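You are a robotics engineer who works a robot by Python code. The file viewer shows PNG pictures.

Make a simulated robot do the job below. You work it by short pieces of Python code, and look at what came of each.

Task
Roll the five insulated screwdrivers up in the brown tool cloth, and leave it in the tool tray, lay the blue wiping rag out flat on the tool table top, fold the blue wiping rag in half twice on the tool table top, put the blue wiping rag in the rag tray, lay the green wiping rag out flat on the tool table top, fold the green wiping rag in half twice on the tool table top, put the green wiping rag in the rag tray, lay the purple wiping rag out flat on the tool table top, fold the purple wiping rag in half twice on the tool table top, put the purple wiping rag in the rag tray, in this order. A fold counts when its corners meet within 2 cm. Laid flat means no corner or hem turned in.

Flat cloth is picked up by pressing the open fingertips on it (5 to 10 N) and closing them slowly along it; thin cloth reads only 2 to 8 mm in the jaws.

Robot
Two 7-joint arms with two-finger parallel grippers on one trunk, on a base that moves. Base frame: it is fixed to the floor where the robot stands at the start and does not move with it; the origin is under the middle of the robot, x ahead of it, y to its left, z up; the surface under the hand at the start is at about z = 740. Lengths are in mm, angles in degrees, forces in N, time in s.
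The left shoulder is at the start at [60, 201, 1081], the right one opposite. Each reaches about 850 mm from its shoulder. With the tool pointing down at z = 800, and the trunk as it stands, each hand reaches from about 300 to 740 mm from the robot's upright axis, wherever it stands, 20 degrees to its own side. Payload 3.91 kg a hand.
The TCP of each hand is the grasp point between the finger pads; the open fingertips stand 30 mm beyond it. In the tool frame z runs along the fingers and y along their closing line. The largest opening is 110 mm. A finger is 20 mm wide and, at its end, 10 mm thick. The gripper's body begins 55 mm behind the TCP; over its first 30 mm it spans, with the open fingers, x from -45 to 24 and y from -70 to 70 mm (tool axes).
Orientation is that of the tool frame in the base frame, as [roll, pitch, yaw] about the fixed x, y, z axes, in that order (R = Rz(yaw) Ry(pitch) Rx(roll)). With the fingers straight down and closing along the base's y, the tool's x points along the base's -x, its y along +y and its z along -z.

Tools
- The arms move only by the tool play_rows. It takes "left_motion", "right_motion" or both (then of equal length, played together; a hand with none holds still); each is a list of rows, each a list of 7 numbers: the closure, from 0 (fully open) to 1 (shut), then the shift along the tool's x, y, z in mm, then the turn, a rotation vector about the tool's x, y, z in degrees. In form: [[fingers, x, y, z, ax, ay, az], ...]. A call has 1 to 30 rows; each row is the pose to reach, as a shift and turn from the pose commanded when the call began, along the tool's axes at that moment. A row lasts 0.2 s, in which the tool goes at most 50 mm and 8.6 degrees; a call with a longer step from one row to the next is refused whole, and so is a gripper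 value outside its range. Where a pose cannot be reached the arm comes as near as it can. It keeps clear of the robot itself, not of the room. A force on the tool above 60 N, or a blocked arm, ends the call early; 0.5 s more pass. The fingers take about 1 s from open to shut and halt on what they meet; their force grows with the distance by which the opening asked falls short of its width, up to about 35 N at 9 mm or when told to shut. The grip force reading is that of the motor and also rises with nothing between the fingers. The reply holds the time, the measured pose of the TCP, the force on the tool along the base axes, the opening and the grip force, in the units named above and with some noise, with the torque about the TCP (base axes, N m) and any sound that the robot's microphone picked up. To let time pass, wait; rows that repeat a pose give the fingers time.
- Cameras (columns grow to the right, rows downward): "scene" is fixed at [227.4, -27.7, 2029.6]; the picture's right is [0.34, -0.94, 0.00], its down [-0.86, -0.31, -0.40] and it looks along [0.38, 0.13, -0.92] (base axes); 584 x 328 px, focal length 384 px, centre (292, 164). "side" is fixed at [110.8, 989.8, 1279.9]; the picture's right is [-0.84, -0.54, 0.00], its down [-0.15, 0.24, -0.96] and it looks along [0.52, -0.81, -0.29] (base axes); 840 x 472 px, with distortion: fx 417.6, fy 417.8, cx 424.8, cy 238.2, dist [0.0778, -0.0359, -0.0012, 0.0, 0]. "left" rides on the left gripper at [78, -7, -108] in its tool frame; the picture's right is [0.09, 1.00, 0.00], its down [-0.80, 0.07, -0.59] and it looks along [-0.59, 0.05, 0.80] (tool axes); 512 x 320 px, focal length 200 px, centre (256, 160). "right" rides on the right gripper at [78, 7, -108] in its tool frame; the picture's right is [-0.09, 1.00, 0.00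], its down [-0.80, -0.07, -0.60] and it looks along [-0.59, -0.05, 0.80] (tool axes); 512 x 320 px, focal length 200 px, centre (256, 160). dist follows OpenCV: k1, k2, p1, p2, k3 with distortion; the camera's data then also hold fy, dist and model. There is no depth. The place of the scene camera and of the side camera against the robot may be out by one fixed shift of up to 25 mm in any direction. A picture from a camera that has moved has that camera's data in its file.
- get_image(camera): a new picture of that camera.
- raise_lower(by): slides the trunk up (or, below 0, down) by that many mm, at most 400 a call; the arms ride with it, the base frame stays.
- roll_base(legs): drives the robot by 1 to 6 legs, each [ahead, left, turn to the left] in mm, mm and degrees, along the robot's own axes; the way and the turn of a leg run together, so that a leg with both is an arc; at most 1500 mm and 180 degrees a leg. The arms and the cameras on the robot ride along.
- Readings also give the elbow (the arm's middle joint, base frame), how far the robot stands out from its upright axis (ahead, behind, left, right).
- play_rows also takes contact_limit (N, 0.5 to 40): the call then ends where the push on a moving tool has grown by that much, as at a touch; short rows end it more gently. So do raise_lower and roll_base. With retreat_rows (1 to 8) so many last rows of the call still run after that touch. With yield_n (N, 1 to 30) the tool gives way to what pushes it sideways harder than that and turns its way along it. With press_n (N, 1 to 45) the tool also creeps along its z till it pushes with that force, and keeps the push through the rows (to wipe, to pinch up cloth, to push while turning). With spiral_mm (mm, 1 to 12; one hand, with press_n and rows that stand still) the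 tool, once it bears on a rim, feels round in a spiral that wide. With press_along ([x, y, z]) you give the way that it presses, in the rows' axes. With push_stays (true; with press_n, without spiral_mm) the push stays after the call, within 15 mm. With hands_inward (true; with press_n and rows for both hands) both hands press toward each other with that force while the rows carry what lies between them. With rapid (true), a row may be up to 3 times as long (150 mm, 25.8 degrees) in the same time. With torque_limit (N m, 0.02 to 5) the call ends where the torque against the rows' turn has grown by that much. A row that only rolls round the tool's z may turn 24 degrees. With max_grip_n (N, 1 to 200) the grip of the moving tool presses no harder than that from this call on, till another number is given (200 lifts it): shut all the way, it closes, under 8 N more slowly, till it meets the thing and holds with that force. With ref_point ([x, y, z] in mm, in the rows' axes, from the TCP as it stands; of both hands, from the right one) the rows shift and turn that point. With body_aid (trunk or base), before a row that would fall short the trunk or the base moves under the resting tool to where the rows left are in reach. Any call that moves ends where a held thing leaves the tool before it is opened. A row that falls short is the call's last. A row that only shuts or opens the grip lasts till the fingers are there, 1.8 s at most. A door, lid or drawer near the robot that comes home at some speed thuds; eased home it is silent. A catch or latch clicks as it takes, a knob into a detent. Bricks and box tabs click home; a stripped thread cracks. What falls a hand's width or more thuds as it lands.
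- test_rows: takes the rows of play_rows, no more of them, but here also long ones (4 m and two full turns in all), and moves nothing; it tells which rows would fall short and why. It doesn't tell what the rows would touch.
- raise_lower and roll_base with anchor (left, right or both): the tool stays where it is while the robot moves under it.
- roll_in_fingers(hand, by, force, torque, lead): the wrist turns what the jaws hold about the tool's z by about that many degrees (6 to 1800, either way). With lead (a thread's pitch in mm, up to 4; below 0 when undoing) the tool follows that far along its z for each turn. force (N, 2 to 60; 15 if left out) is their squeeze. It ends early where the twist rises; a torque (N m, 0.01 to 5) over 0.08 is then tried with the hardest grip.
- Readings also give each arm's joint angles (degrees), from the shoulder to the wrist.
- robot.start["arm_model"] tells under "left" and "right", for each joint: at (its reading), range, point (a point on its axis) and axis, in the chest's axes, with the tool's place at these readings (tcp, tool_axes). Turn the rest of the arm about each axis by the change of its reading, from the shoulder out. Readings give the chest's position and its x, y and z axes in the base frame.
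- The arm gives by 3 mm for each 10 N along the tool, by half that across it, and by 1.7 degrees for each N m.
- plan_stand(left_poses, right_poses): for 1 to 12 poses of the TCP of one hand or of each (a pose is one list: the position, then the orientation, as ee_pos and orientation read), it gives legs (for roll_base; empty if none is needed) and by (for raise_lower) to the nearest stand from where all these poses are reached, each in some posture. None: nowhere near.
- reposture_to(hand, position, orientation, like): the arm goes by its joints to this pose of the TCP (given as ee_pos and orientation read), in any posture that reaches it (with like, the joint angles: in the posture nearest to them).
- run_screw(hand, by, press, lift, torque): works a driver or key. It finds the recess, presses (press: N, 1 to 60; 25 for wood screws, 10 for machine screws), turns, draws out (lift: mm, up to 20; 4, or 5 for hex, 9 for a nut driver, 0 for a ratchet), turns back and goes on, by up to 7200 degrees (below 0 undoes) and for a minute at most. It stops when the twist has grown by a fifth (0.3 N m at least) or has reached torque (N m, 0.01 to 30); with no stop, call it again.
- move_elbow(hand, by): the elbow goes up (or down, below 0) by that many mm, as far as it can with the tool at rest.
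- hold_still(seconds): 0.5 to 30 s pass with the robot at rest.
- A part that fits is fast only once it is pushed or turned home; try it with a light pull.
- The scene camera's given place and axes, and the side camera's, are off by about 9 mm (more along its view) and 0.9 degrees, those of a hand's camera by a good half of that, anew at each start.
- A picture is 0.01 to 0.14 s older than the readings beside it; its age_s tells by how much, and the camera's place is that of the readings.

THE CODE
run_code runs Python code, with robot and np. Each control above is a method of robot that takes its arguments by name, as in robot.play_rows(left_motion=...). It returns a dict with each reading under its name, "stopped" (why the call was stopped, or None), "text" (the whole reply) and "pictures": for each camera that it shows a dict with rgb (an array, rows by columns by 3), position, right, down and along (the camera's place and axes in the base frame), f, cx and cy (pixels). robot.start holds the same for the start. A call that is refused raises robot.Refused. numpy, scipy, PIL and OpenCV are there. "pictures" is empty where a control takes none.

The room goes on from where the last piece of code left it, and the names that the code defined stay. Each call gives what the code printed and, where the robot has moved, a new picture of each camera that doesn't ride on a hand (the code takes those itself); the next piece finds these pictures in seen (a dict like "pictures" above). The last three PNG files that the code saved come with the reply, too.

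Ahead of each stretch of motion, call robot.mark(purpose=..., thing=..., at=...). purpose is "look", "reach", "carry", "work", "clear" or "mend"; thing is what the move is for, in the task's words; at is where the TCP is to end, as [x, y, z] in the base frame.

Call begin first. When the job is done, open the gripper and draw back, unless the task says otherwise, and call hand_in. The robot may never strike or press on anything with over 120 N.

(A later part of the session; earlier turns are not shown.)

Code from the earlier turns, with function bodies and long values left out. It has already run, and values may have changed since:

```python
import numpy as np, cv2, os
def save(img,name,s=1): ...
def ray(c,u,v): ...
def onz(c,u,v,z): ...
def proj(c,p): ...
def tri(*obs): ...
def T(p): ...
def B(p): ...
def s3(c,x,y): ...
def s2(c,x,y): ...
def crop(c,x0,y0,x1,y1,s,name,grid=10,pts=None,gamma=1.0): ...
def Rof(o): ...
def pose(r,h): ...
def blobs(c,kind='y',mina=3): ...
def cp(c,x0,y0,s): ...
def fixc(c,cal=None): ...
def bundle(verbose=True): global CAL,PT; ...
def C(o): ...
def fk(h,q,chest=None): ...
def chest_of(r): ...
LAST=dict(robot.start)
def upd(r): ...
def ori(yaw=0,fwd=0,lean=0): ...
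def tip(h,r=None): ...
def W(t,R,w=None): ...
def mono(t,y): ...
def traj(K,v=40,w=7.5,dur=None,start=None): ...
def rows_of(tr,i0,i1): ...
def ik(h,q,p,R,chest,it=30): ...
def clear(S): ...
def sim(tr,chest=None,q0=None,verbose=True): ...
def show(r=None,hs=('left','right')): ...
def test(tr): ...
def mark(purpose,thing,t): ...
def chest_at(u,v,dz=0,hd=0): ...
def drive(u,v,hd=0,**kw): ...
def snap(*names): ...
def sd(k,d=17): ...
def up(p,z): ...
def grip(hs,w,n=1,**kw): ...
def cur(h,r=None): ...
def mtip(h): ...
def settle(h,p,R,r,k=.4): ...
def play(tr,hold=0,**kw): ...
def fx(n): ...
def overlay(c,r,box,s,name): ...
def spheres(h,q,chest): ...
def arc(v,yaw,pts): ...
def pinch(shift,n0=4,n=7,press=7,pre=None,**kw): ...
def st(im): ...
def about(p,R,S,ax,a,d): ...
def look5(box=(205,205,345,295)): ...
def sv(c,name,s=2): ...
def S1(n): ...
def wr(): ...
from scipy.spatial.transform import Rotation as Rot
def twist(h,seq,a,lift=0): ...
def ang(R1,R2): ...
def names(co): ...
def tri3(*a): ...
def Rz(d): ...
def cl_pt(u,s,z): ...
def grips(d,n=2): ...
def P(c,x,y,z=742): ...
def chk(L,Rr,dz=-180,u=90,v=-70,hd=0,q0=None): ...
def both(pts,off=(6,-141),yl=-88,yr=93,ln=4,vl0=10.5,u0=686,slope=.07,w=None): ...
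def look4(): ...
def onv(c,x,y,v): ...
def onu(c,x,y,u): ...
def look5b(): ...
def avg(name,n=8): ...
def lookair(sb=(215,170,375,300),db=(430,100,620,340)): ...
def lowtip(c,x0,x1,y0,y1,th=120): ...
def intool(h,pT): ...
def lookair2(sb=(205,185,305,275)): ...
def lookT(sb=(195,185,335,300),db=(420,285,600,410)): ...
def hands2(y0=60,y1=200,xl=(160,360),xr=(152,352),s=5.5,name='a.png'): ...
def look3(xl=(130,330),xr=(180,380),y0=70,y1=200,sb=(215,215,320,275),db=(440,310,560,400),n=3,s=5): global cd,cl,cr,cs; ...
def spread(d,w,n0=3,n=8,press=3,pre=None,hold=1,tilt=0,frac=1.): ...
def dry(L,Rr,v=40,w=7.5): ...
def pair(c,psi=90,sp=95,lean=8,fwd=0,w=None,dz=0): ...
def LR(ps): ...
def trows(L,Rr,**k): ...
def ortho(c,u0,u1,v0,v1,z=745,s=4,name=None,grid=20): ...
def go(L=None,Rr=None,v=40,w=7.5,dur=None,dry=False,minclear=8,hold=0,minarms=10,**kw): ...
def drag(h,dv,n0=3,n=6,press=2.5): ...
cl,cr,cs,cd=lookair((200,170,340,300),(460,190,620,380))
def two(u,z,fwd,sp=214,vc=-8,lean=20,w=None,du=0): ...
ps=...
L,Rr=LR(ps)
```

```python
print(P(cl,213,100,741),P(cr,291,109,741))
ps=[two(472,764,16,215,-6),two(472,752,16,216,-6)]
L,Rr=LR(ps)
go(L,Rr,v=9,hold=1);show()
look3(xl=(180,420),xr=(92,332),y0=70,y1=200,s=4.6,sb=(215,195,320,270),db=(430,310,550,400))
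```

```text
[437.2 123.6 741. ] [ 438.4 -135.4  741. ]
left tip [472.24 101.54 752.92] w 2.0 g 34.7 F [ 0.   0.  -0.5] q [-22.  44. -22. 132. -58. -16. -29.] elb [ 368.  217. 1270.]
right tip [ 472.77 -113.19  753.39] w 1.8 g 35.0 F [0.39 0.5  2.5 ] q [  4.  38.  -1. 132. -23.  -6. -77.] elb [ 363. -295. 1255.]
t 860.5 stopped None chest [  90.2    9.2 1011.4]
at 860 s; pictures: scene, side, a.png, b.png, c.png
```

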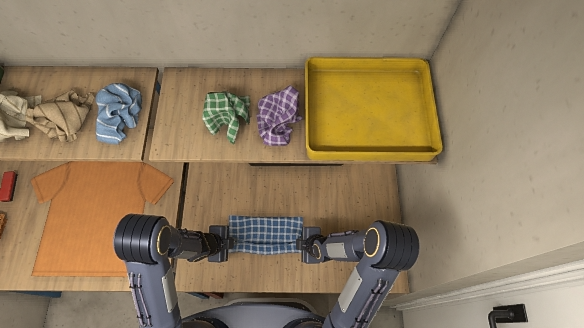

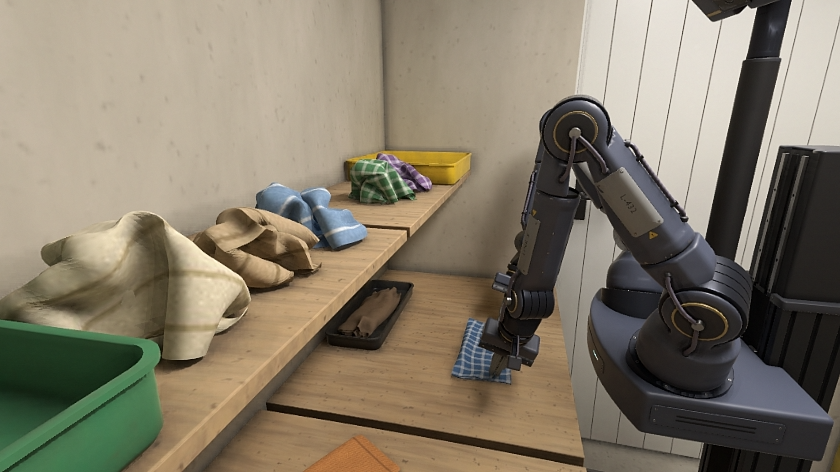

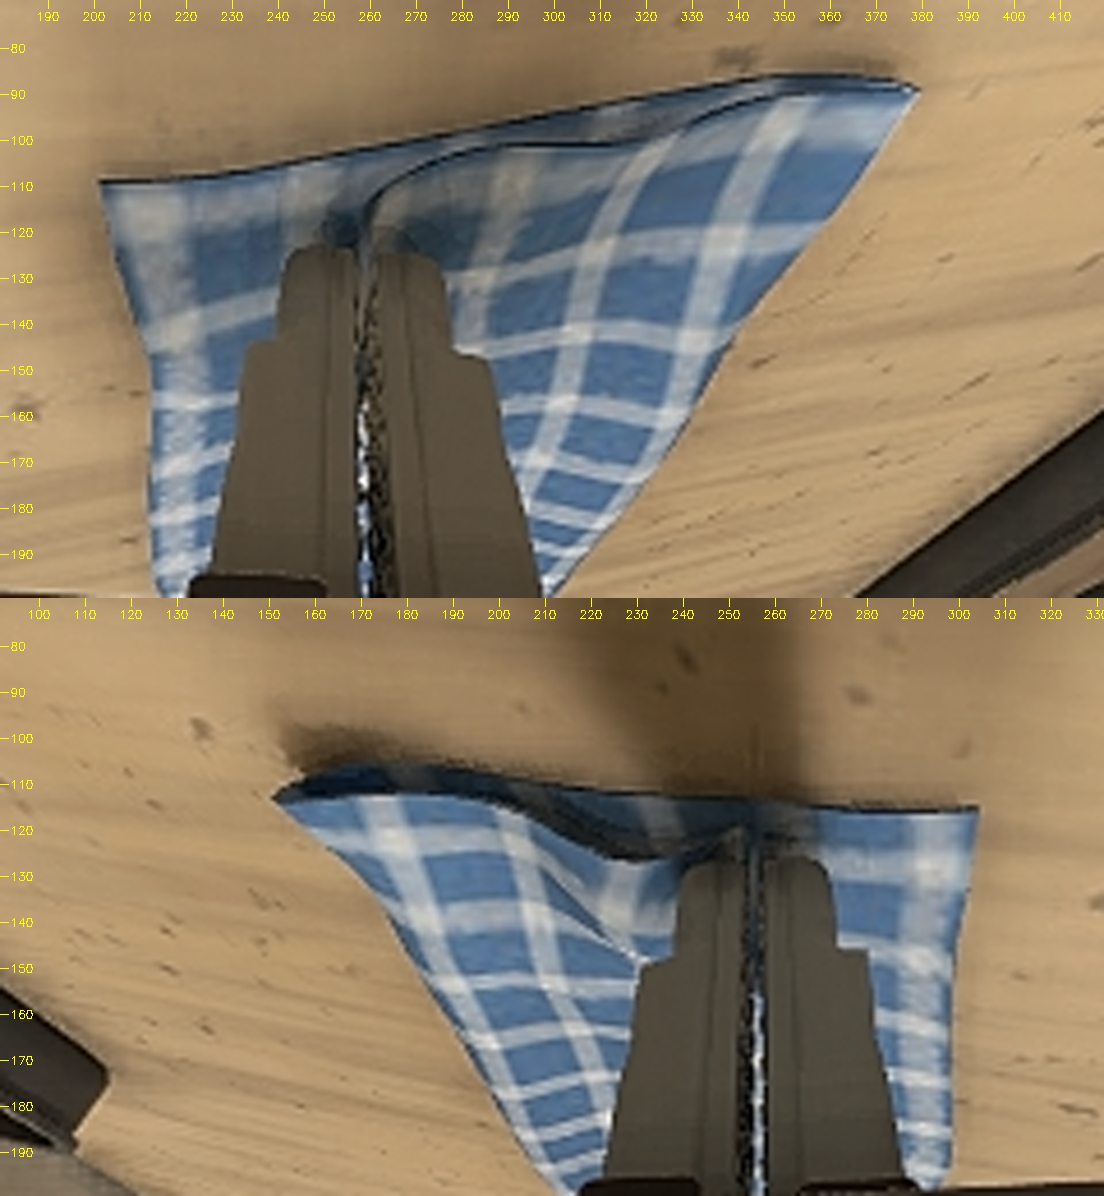

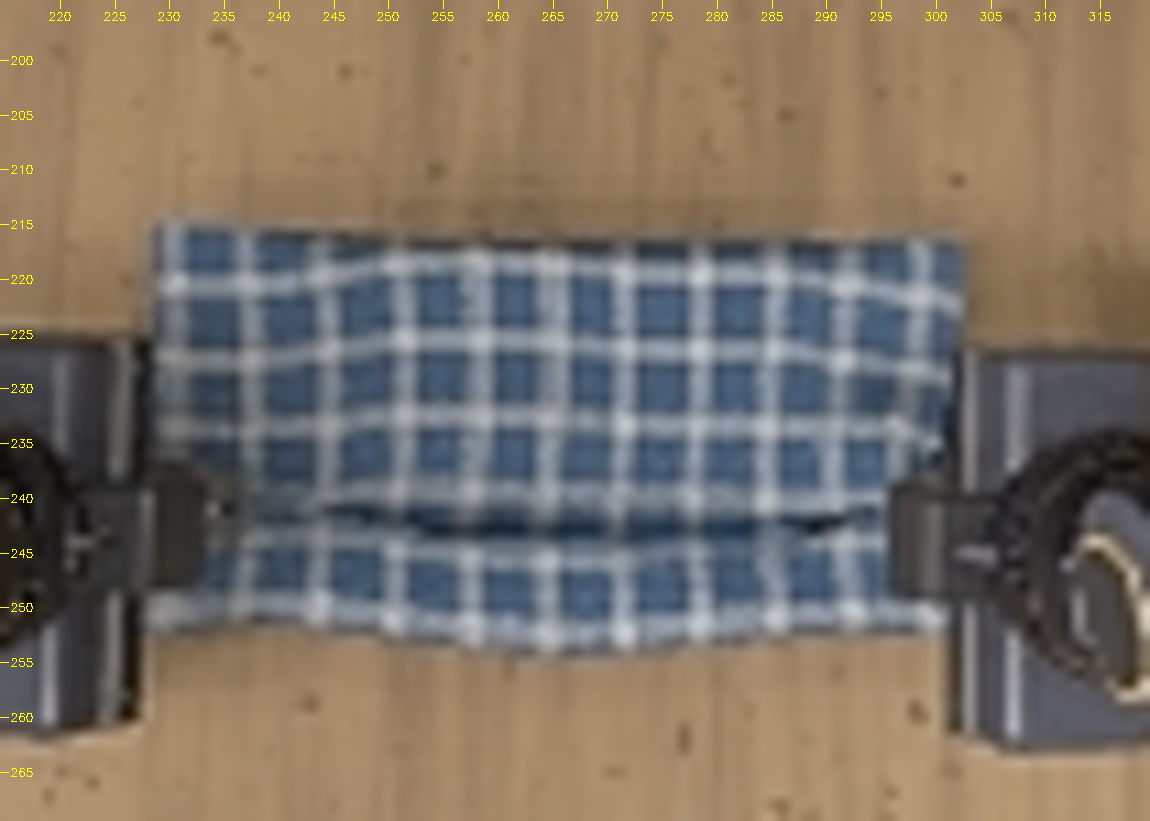

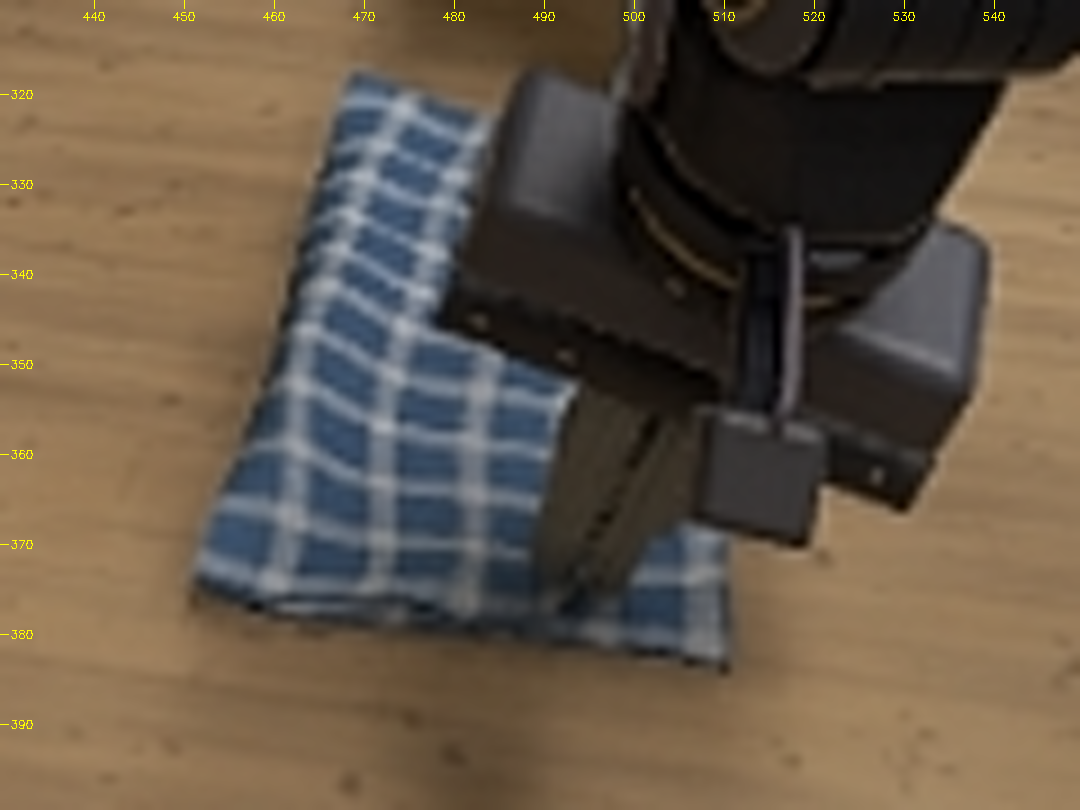

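```python
mark('clear','blue wiping rag',(430,110,830))
ps=[two(471,757,15,216,-6,w=22),two(450,756,12,219,-6,w=24),two(428,758,10,222,-6,w=24),two(425,795,6,226,-6,lean=14,w=30)]
L,Rr=LR(ps);dry(L,Rr,v=14)
go(L,Rr,v=[14,12,12,24],dur=[2,0,0,0],hold=1);show()
look3(xl=(200,440),xr=(72,312),y0=70,y1=200,s=4.6,sb=(215,195,320,270),db=(430,310,550,400))
```

```text
sim left rows 8 clear (71, 'body-table', 0) ikerr 0.2 q [  8.  32.  21. 134. -58.  21. -27.] elbow [ 324.  332. 1273.]
 sim right rows 8 clear (71, 'body-table', 0) ikerr 0.2 q [ -8.  27.  -5. 135. -18.  14. -70.] elbow [ 302. -274. 1301.]
 arms (197, 'body/body', 8)
left tip [424.9  108.38 795.97] w 30.2 g 0.2 F [ 0.6  -0.11 -0.3 ] q [  6.  31.  19. 134. -57.  20. -27.] elb [ 325.  331. 1275.]
right tip [ 424.58 -118.22  795.87] w 30.0 g 0.1 F [-0.8  -0.46  1.  ] q [-10.  27.  -7. 136. -15.  12. -73.] elb [ 300. -268. 1302.]
t 863.1 stopped None chest [  90.11    9.24 1011.8 ]
at 863 s; pictures: scene, side, a.png, b.png, c.png
```

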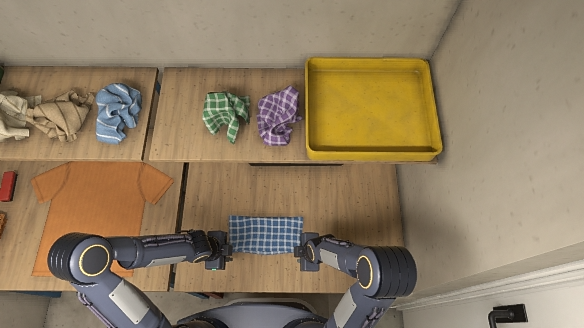

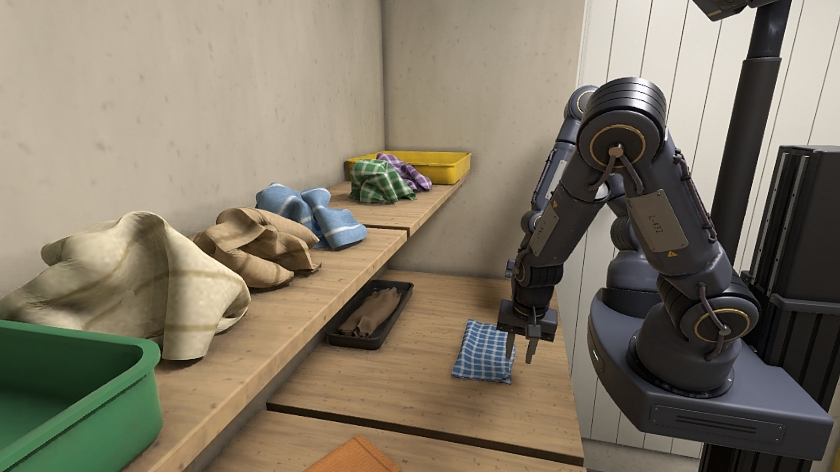

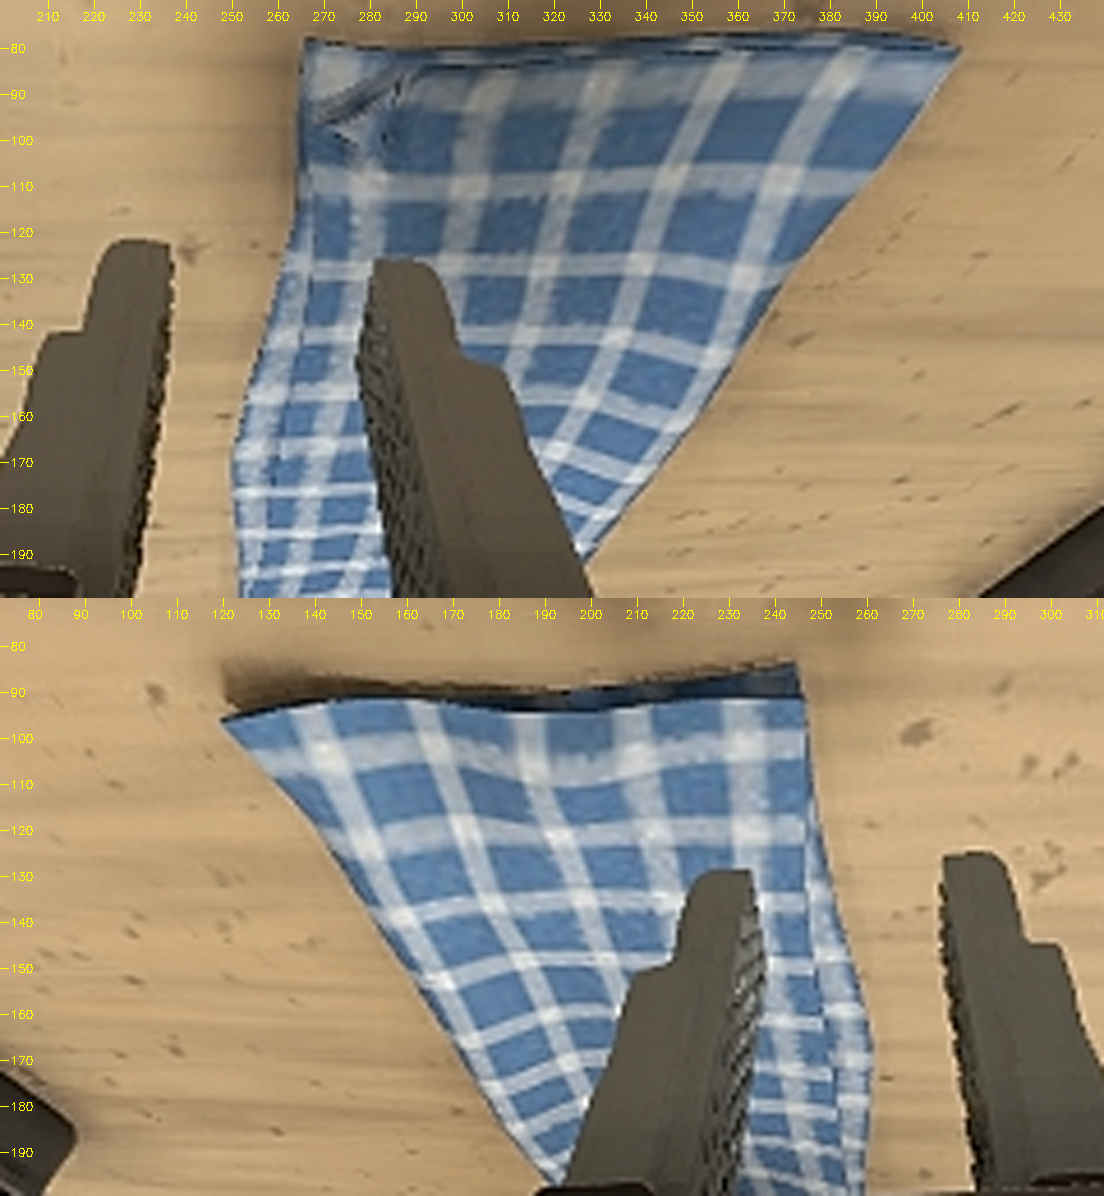

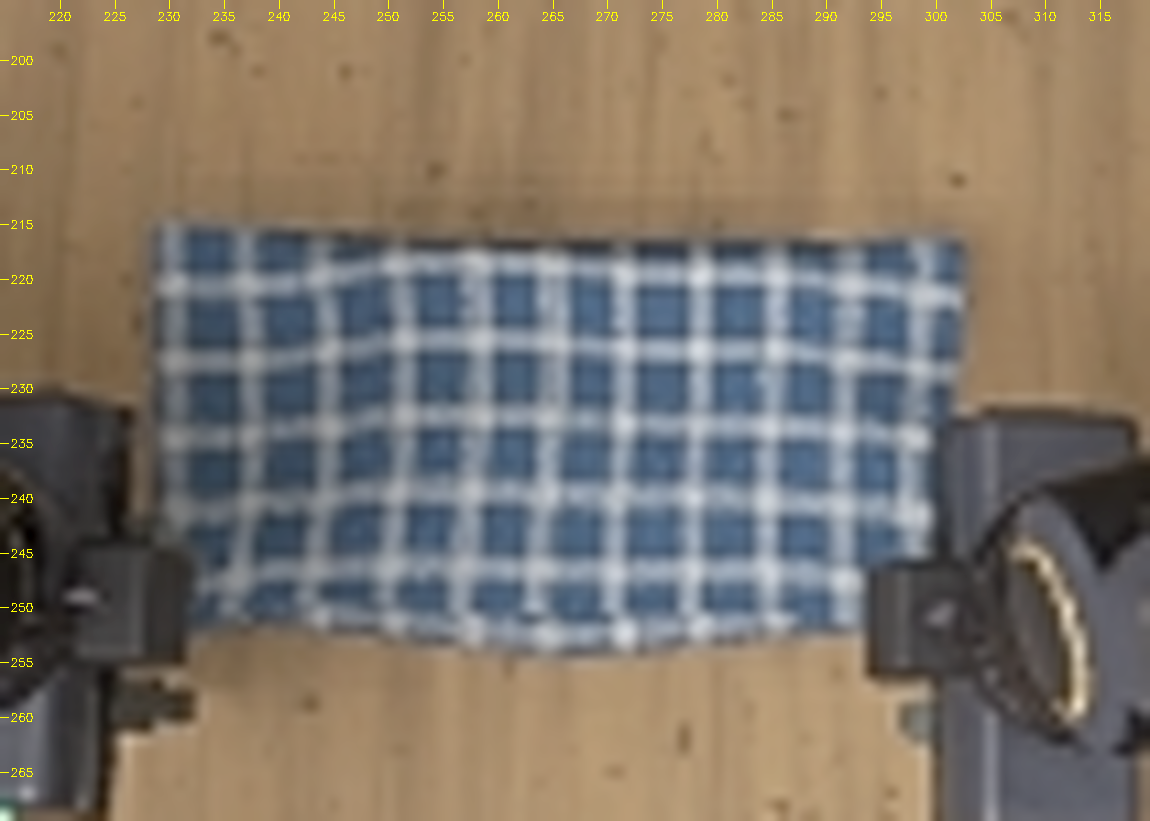

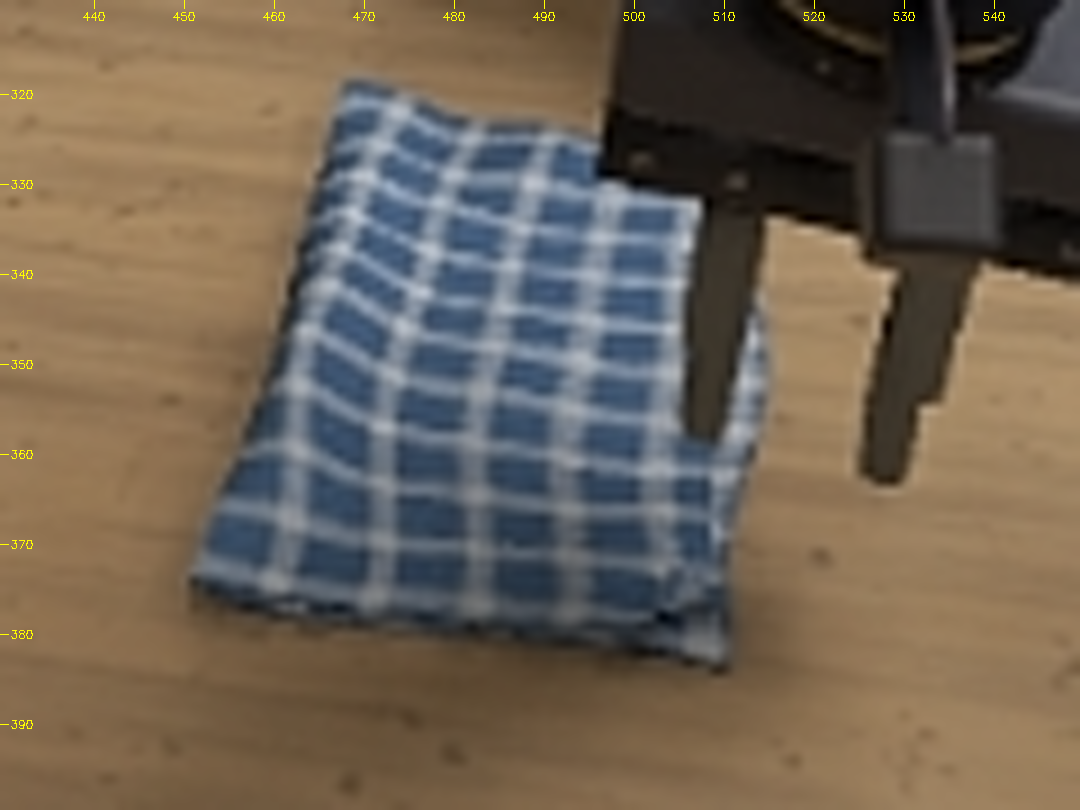

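```python
cl,cd,cr=avg('left',10),avg('side',10),avg('right',6)
crop(cl,250,65,320,125,16,'a.png',grid=5);crop(cd,490,362,520,390,30,'b.png',grid=5);ortho(cl,420,500,60,140,z=745,s=11,name='c.png',grid=10);
print(P(cl,266,78,741),P(cl,279,102,748),P(cl,268,96,745),P(cl,288,85,745))
```

```text
[436.5 124.3 741. ] [449.9 105.7 748. ] [439.6 109.7 745. ] [455.6 120.8 745. ]
at 863 s; pictures: a.png, b.png, c.png
```

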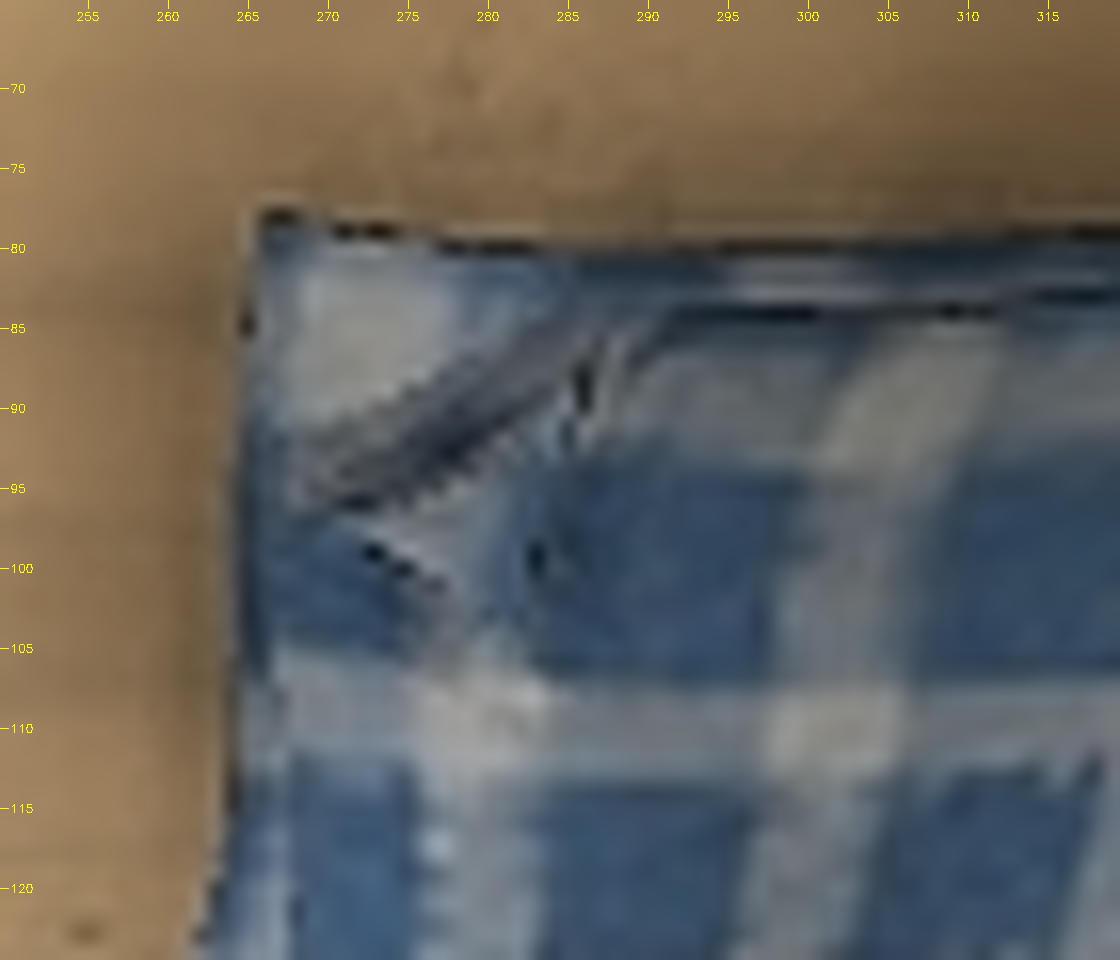

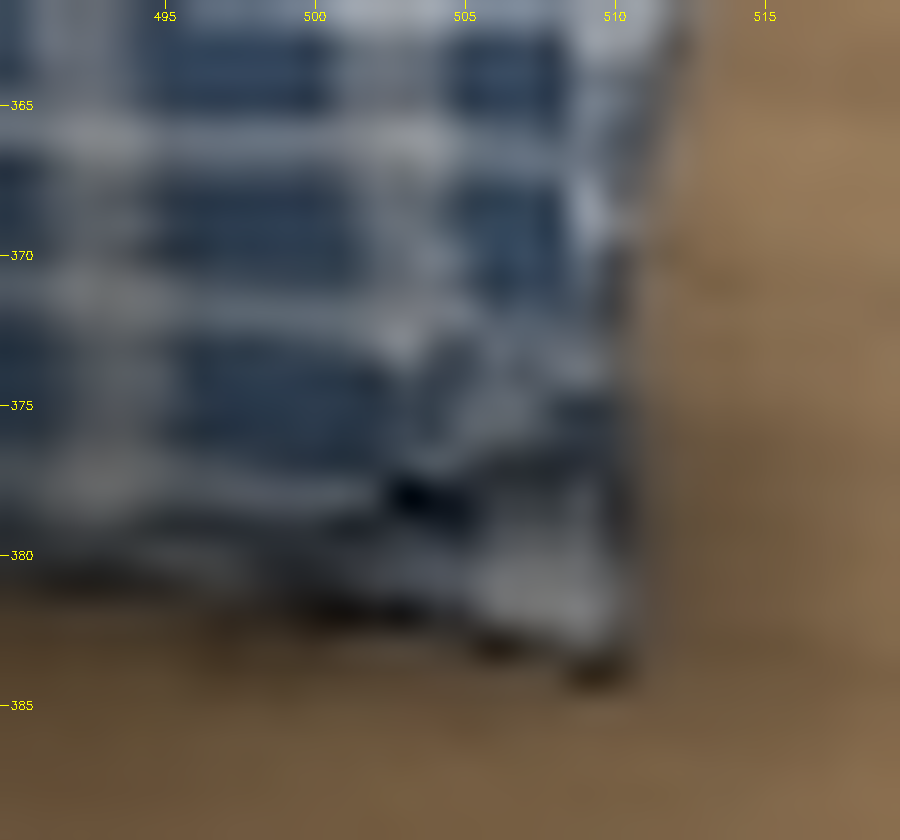

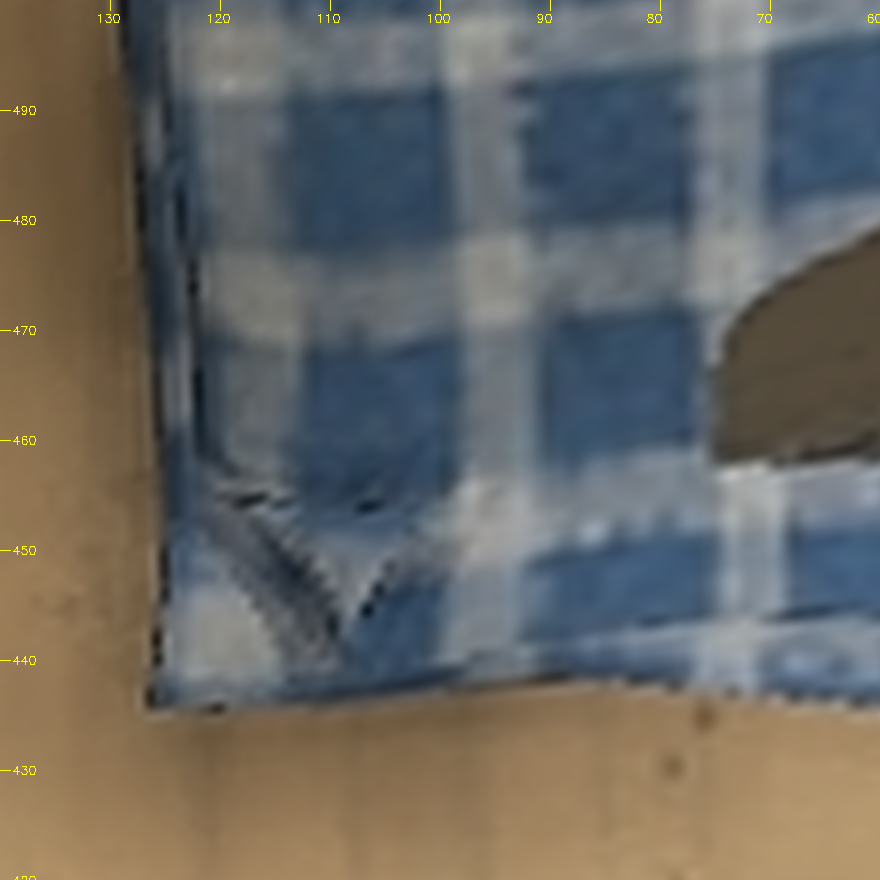

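```python
mark('mend','blue wiping rag',(452,103,773))
dv=np.array([-.555,.83,0]);c=np.array([453,101,0])-15.5*dv
Rl=ori(-146.3,0,0)
L=[W((445,98,790),ori(-118,3,-7),14),W((c[0],c[1],768),Rl,3),W((c[0],c[1],747),Rl,3)]
Rr=[W((436,-125,805),ori(66,4,8),42),W((446,-120,805),ori(40,3,3),52),W((448,-118,800),ori(32,3,2),54)]
dry(L,Rr,v=22);go(L,Rr,v=22,hold=1);show()
cl=avg('left',4);crop(cl,190,80,330,180,8,'a.png');ortho(cl,420,500,60,140,z=745,s=11,name='b.png',grid=10);
```

```text
sim left rows 11 clear (87, 'body-table', 11) ikerr 0.3 q [  3.  51.  26. 118. -66.  44. -70.] elbow [ 409.  297. 1208.]
 sim right rows 11 clear (128, 'body-table', 0) ikerr 0.2 q [-41.  36. -33. 126.   1.  23. -20.] elbow [ 299. -163. 1313.]
 arms (75, 'body/body', 11)
left tip [463.26  87.73 746.  ] w 0.1 g 23.1 F [ 0.32  0.31 -0.3 ] q [  1.  50.  25. 118. -66.  43. -70.] elb [ 412.  291. 1214.]
right tip [ 449.22 -118.66  799.46] w 53.1 g 0.0 F [-0.29 -0.22 -0.3 ] q [-41.  36. -33. 127.  -0.  23. -19.] elb [ 303. -164. 1313.]
t 866.0 stopped None chest [  90.27    9.39 1011.8 ]
at 866 s; pictures: scene, side, a.png, b.png
```

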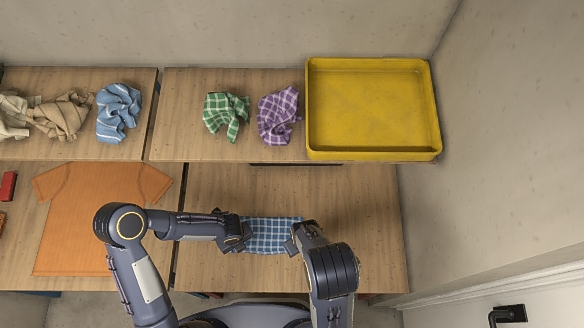

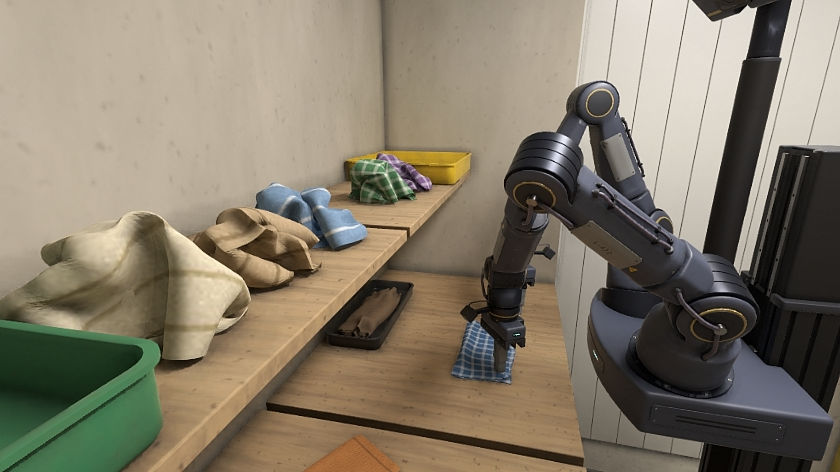

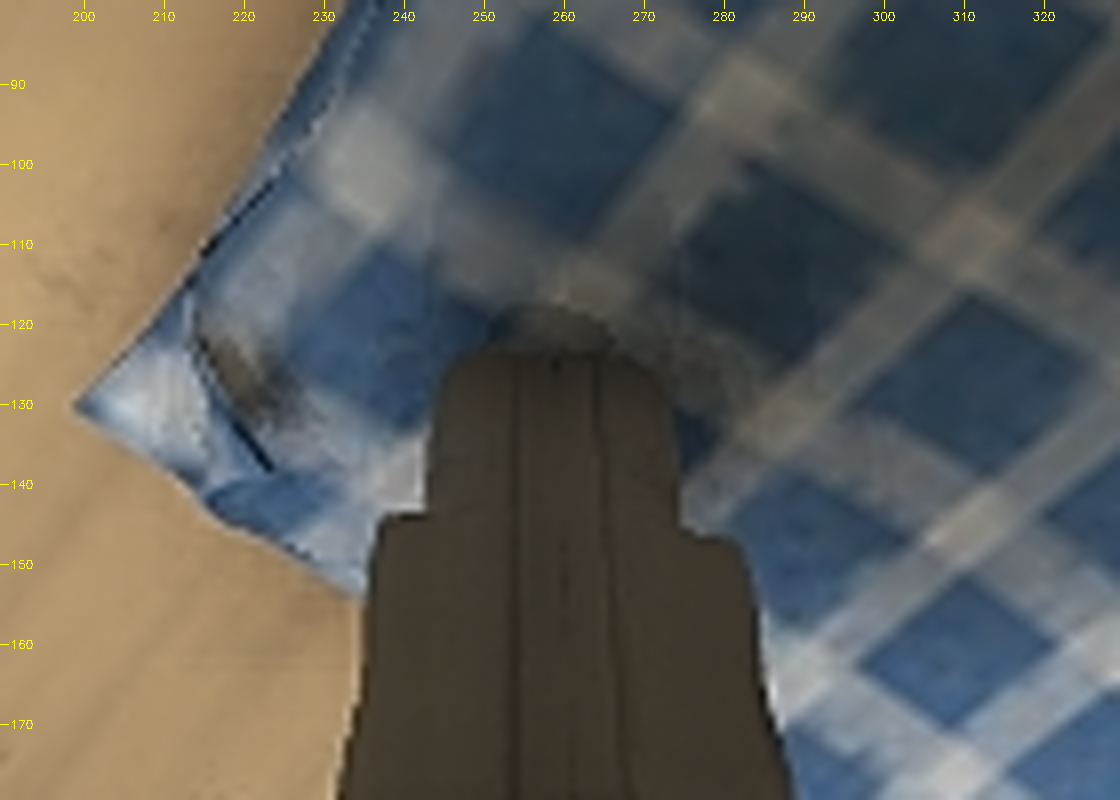

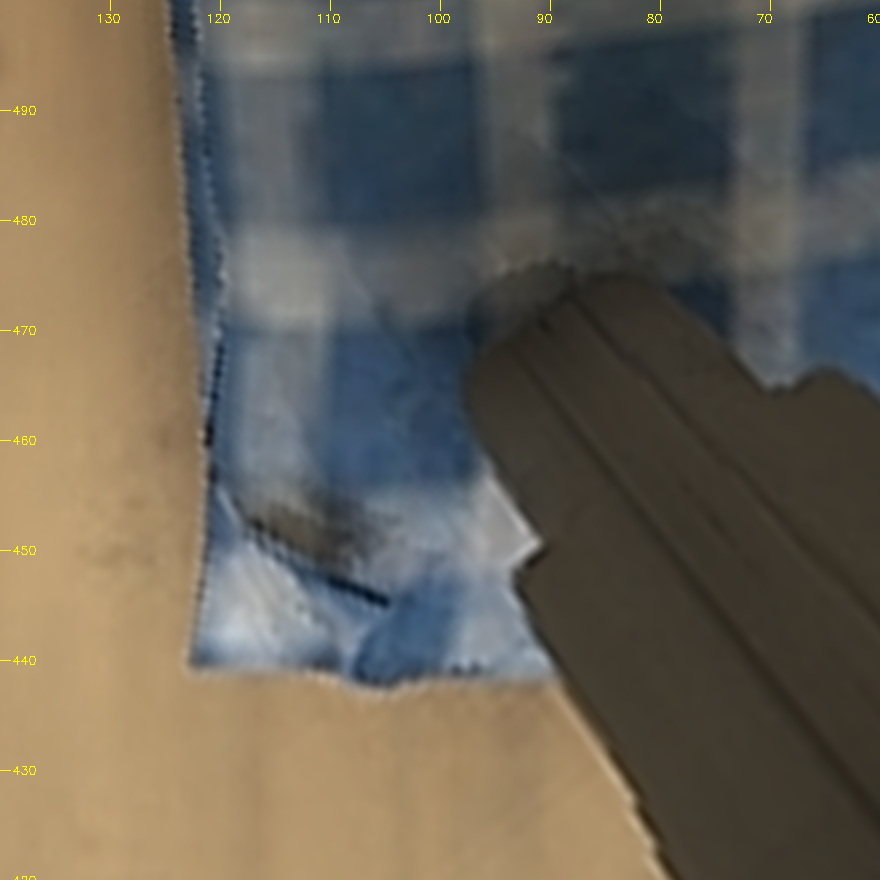

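```python
r=spread({'left':dv},36,n0=3,n=6,press=4,tilt=.8,hold=3);show(hs=('left',))
cl=avg('left',4);crop(cl,190,80,330,180,8,'a.png');cd=avg('side',4);crop(cd,480,350,530,392,20,'b.png',grid=5);
```

```text
left tip [454.94 100.6  742.6 ] w 35.2 g 0.0 F [ 0.94 -2.14  3.8 ] q [  2.  50.  24. 120. -67.  42. -70.] elb [ 406.  298. 1212.]
t 868.5 stopped None chest [  90.11    9.24 1011.9 ]
at 869 s; pictures: scene, side, a.png, b.png
```

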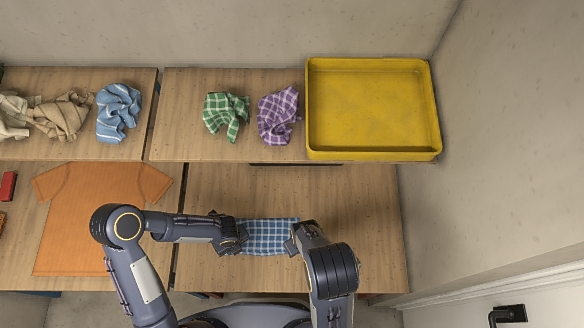

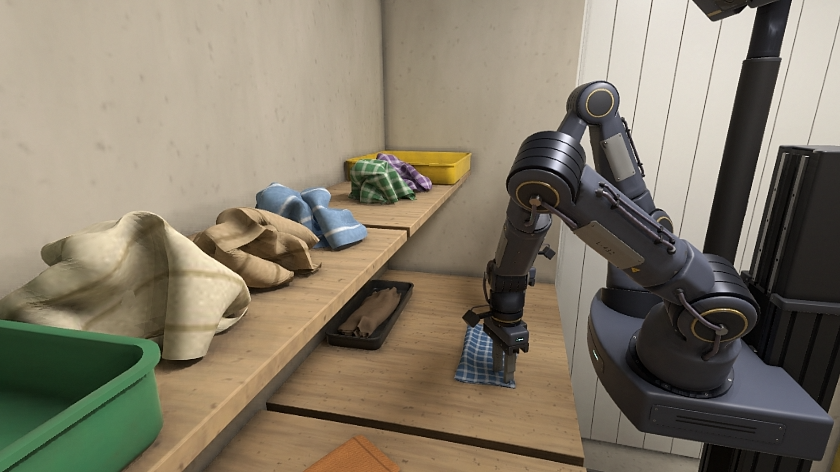

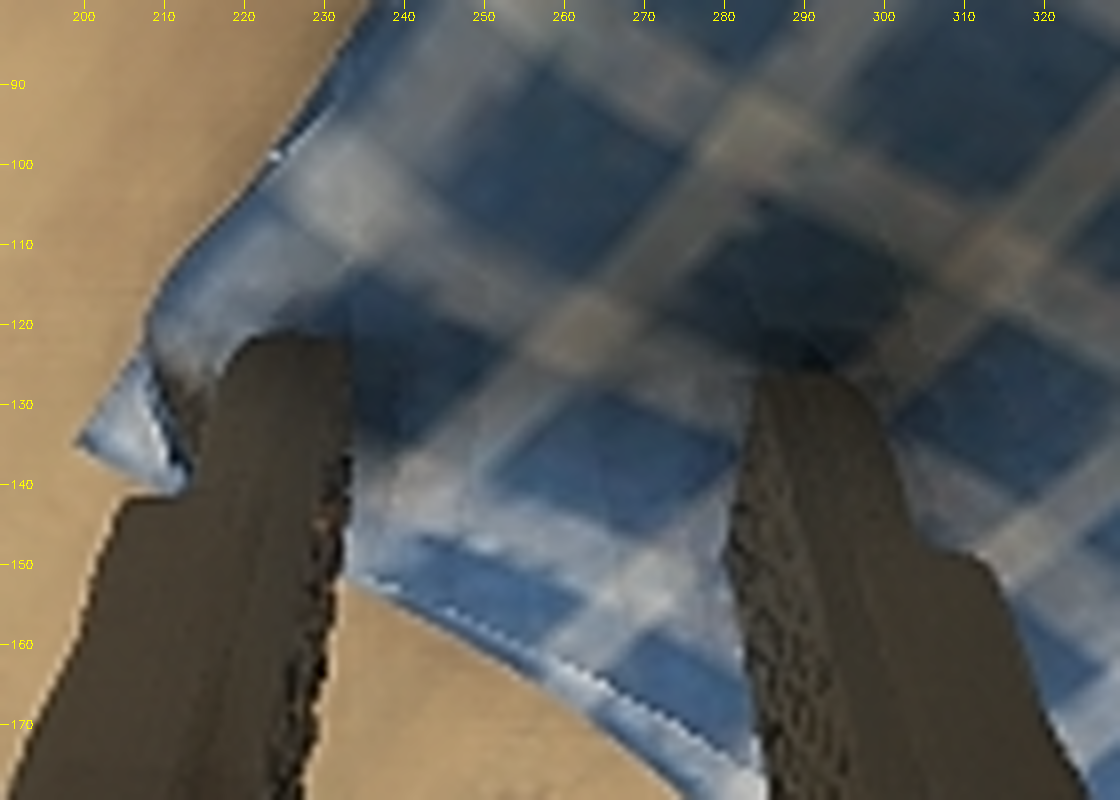

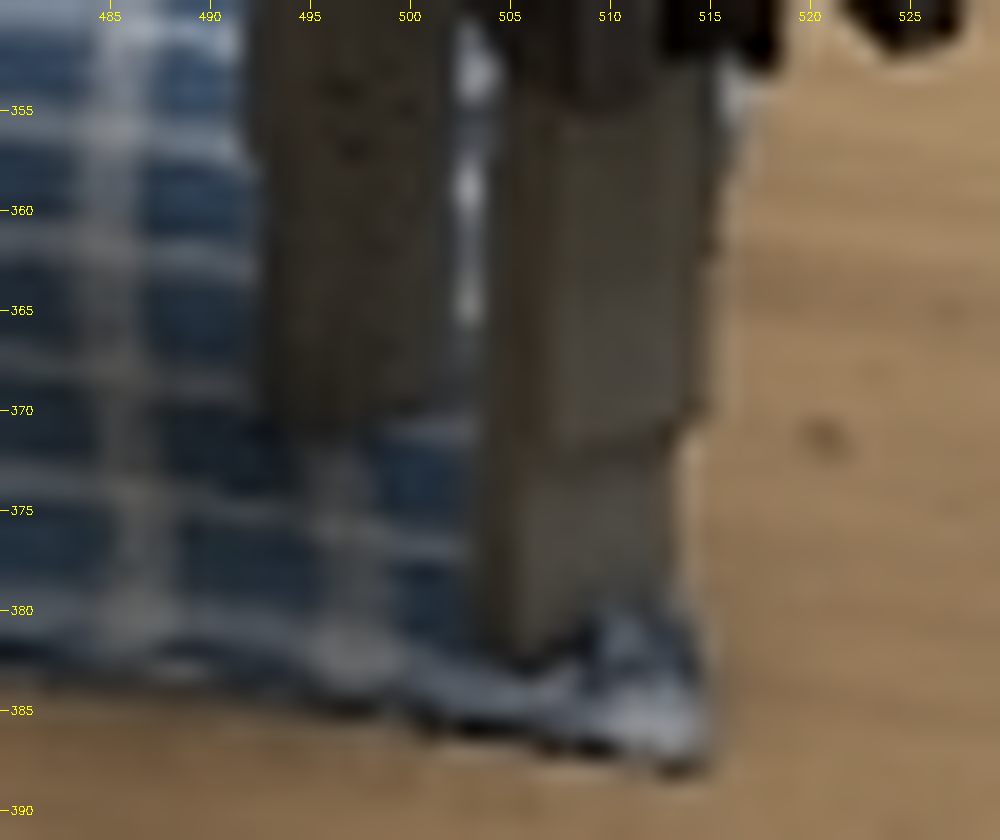

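```python
print(np.round(cur('left',LAST)[1][:,1],4),np.round(cur('left')[1][:,1],4))
r=spread({'left':dv},53,n0=2,n=4,press=4,tilt=1.3,hold=4);show(hs=('left',));print(np.round(cur('left',LAST)[1][:,1],4))
cl=avg('left',4);crop(cl,180,80,320,180,8,'a.png');cd=avg('side',4);crop(cd,480,352,530,394,20,'b.png',grid=5);
```

```text
[ 0.55 -0.83 -0.01] [ 0.55 -0.83 -0.01]
left tip [449.06 108.67 743.81] w 52.7 g 0.7 F [ 0.98 -1.73  4.5 ] q [  3.  49.  23. 121. -67.  42. -71.] elb [ 405.  303. 1212.]
t 870.7 stopped None chest [  90.14    9.33 1011.9 ]
[ 0.55 -0.84 -0.03]
at 871 s; pictures: scene, side, a.png, b.png
```

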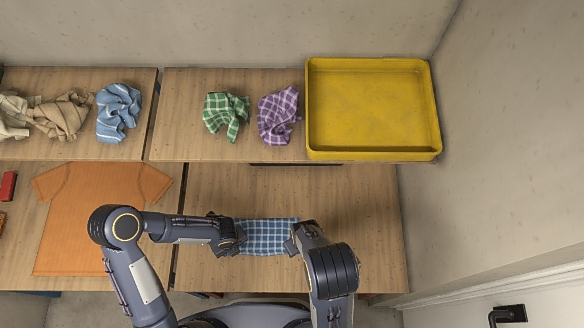

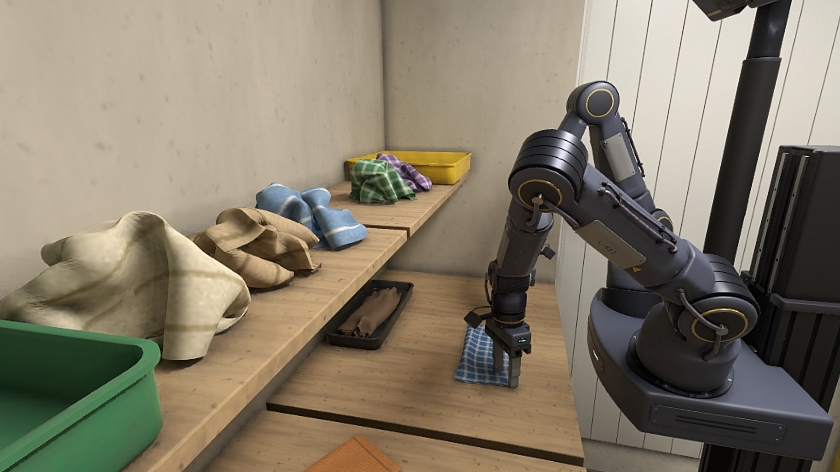

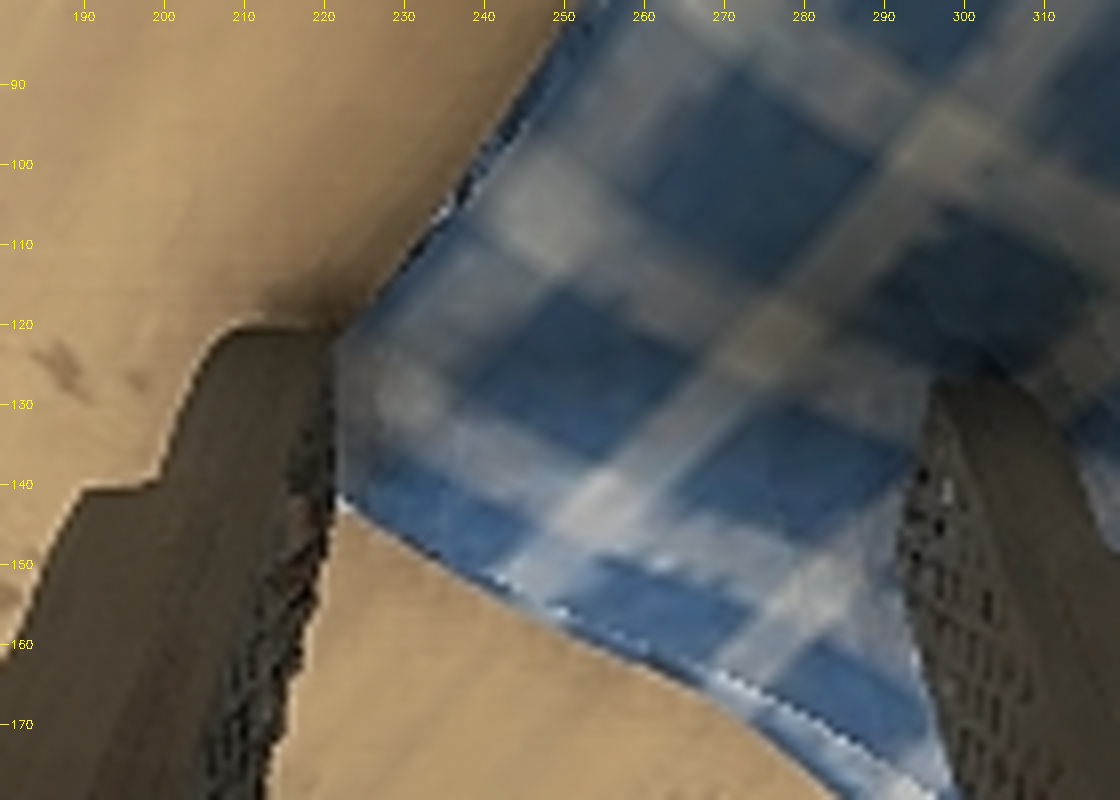

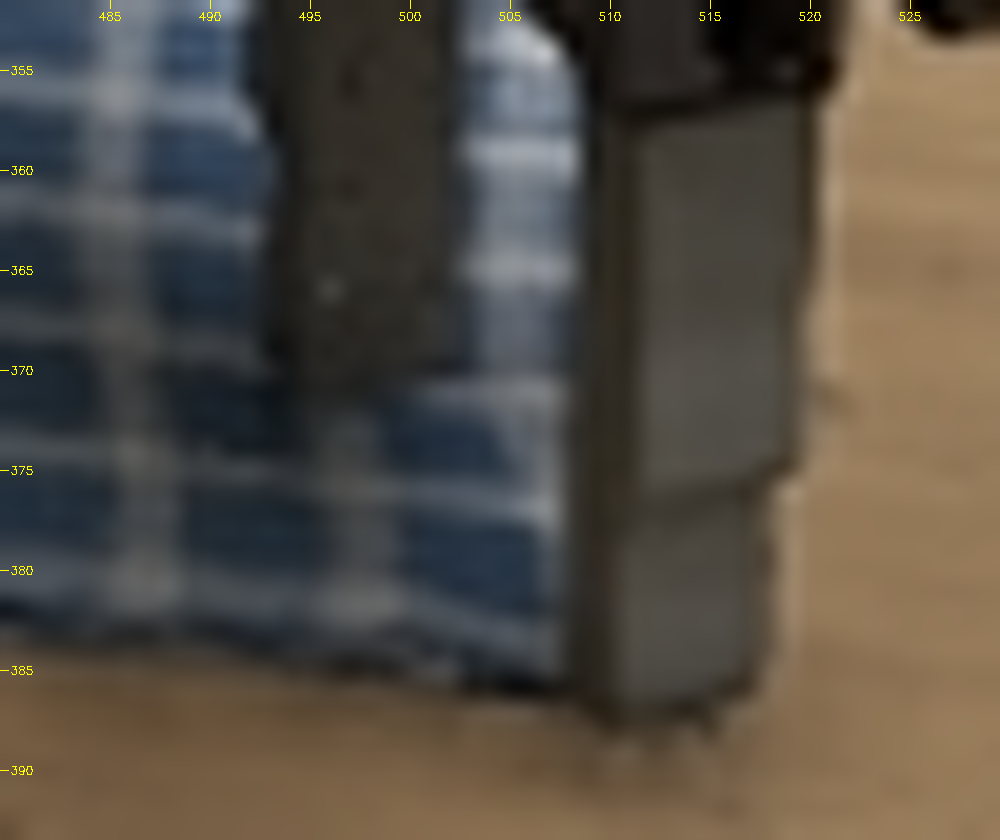

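```python
mark('reach','blue wiping rag',(535,-85,810))
L=[W((449,108,765),ori(-147,0,0),53),W((462,92,795),ori(-156,-3,0),54)]
go(L,None,v=25,hold=2);show()
cl,cd,cr,cs=avg('left',6),avg('side',6),avg('right',6),avg('scene',4)
ortho(cl,410,580,-20,150,z=744,s=6,name='a.png',grid=10);crop(cd,440,310,540,400,11,'b.png',grid=5);ortho(cr,410,580,-150,20,z=744,s=6,name='c.png',grid=10);
```

```text
left tip [462.87  91.19 790.46] w 53.6 g 0.2 F [-0.13 -0.38  0.1 ] q [  5.  46.  32. 115. -55.  52. -88.] elb [ 395.  313. 1223.]
right tip [ 449.22 -118.66  799.66] w 53.1 g 0.0 F [ 0.67  0.4  -0.4 ] q [-41.  36. -33. 127.  -0.  23. -19.] elb [ 303. -164. 1313.]
t 872.3 stopped None chest [  90.27    9.39 1011.8 ]
at 872 s; pictures: scene, side, a.png, b.png, c.png
```

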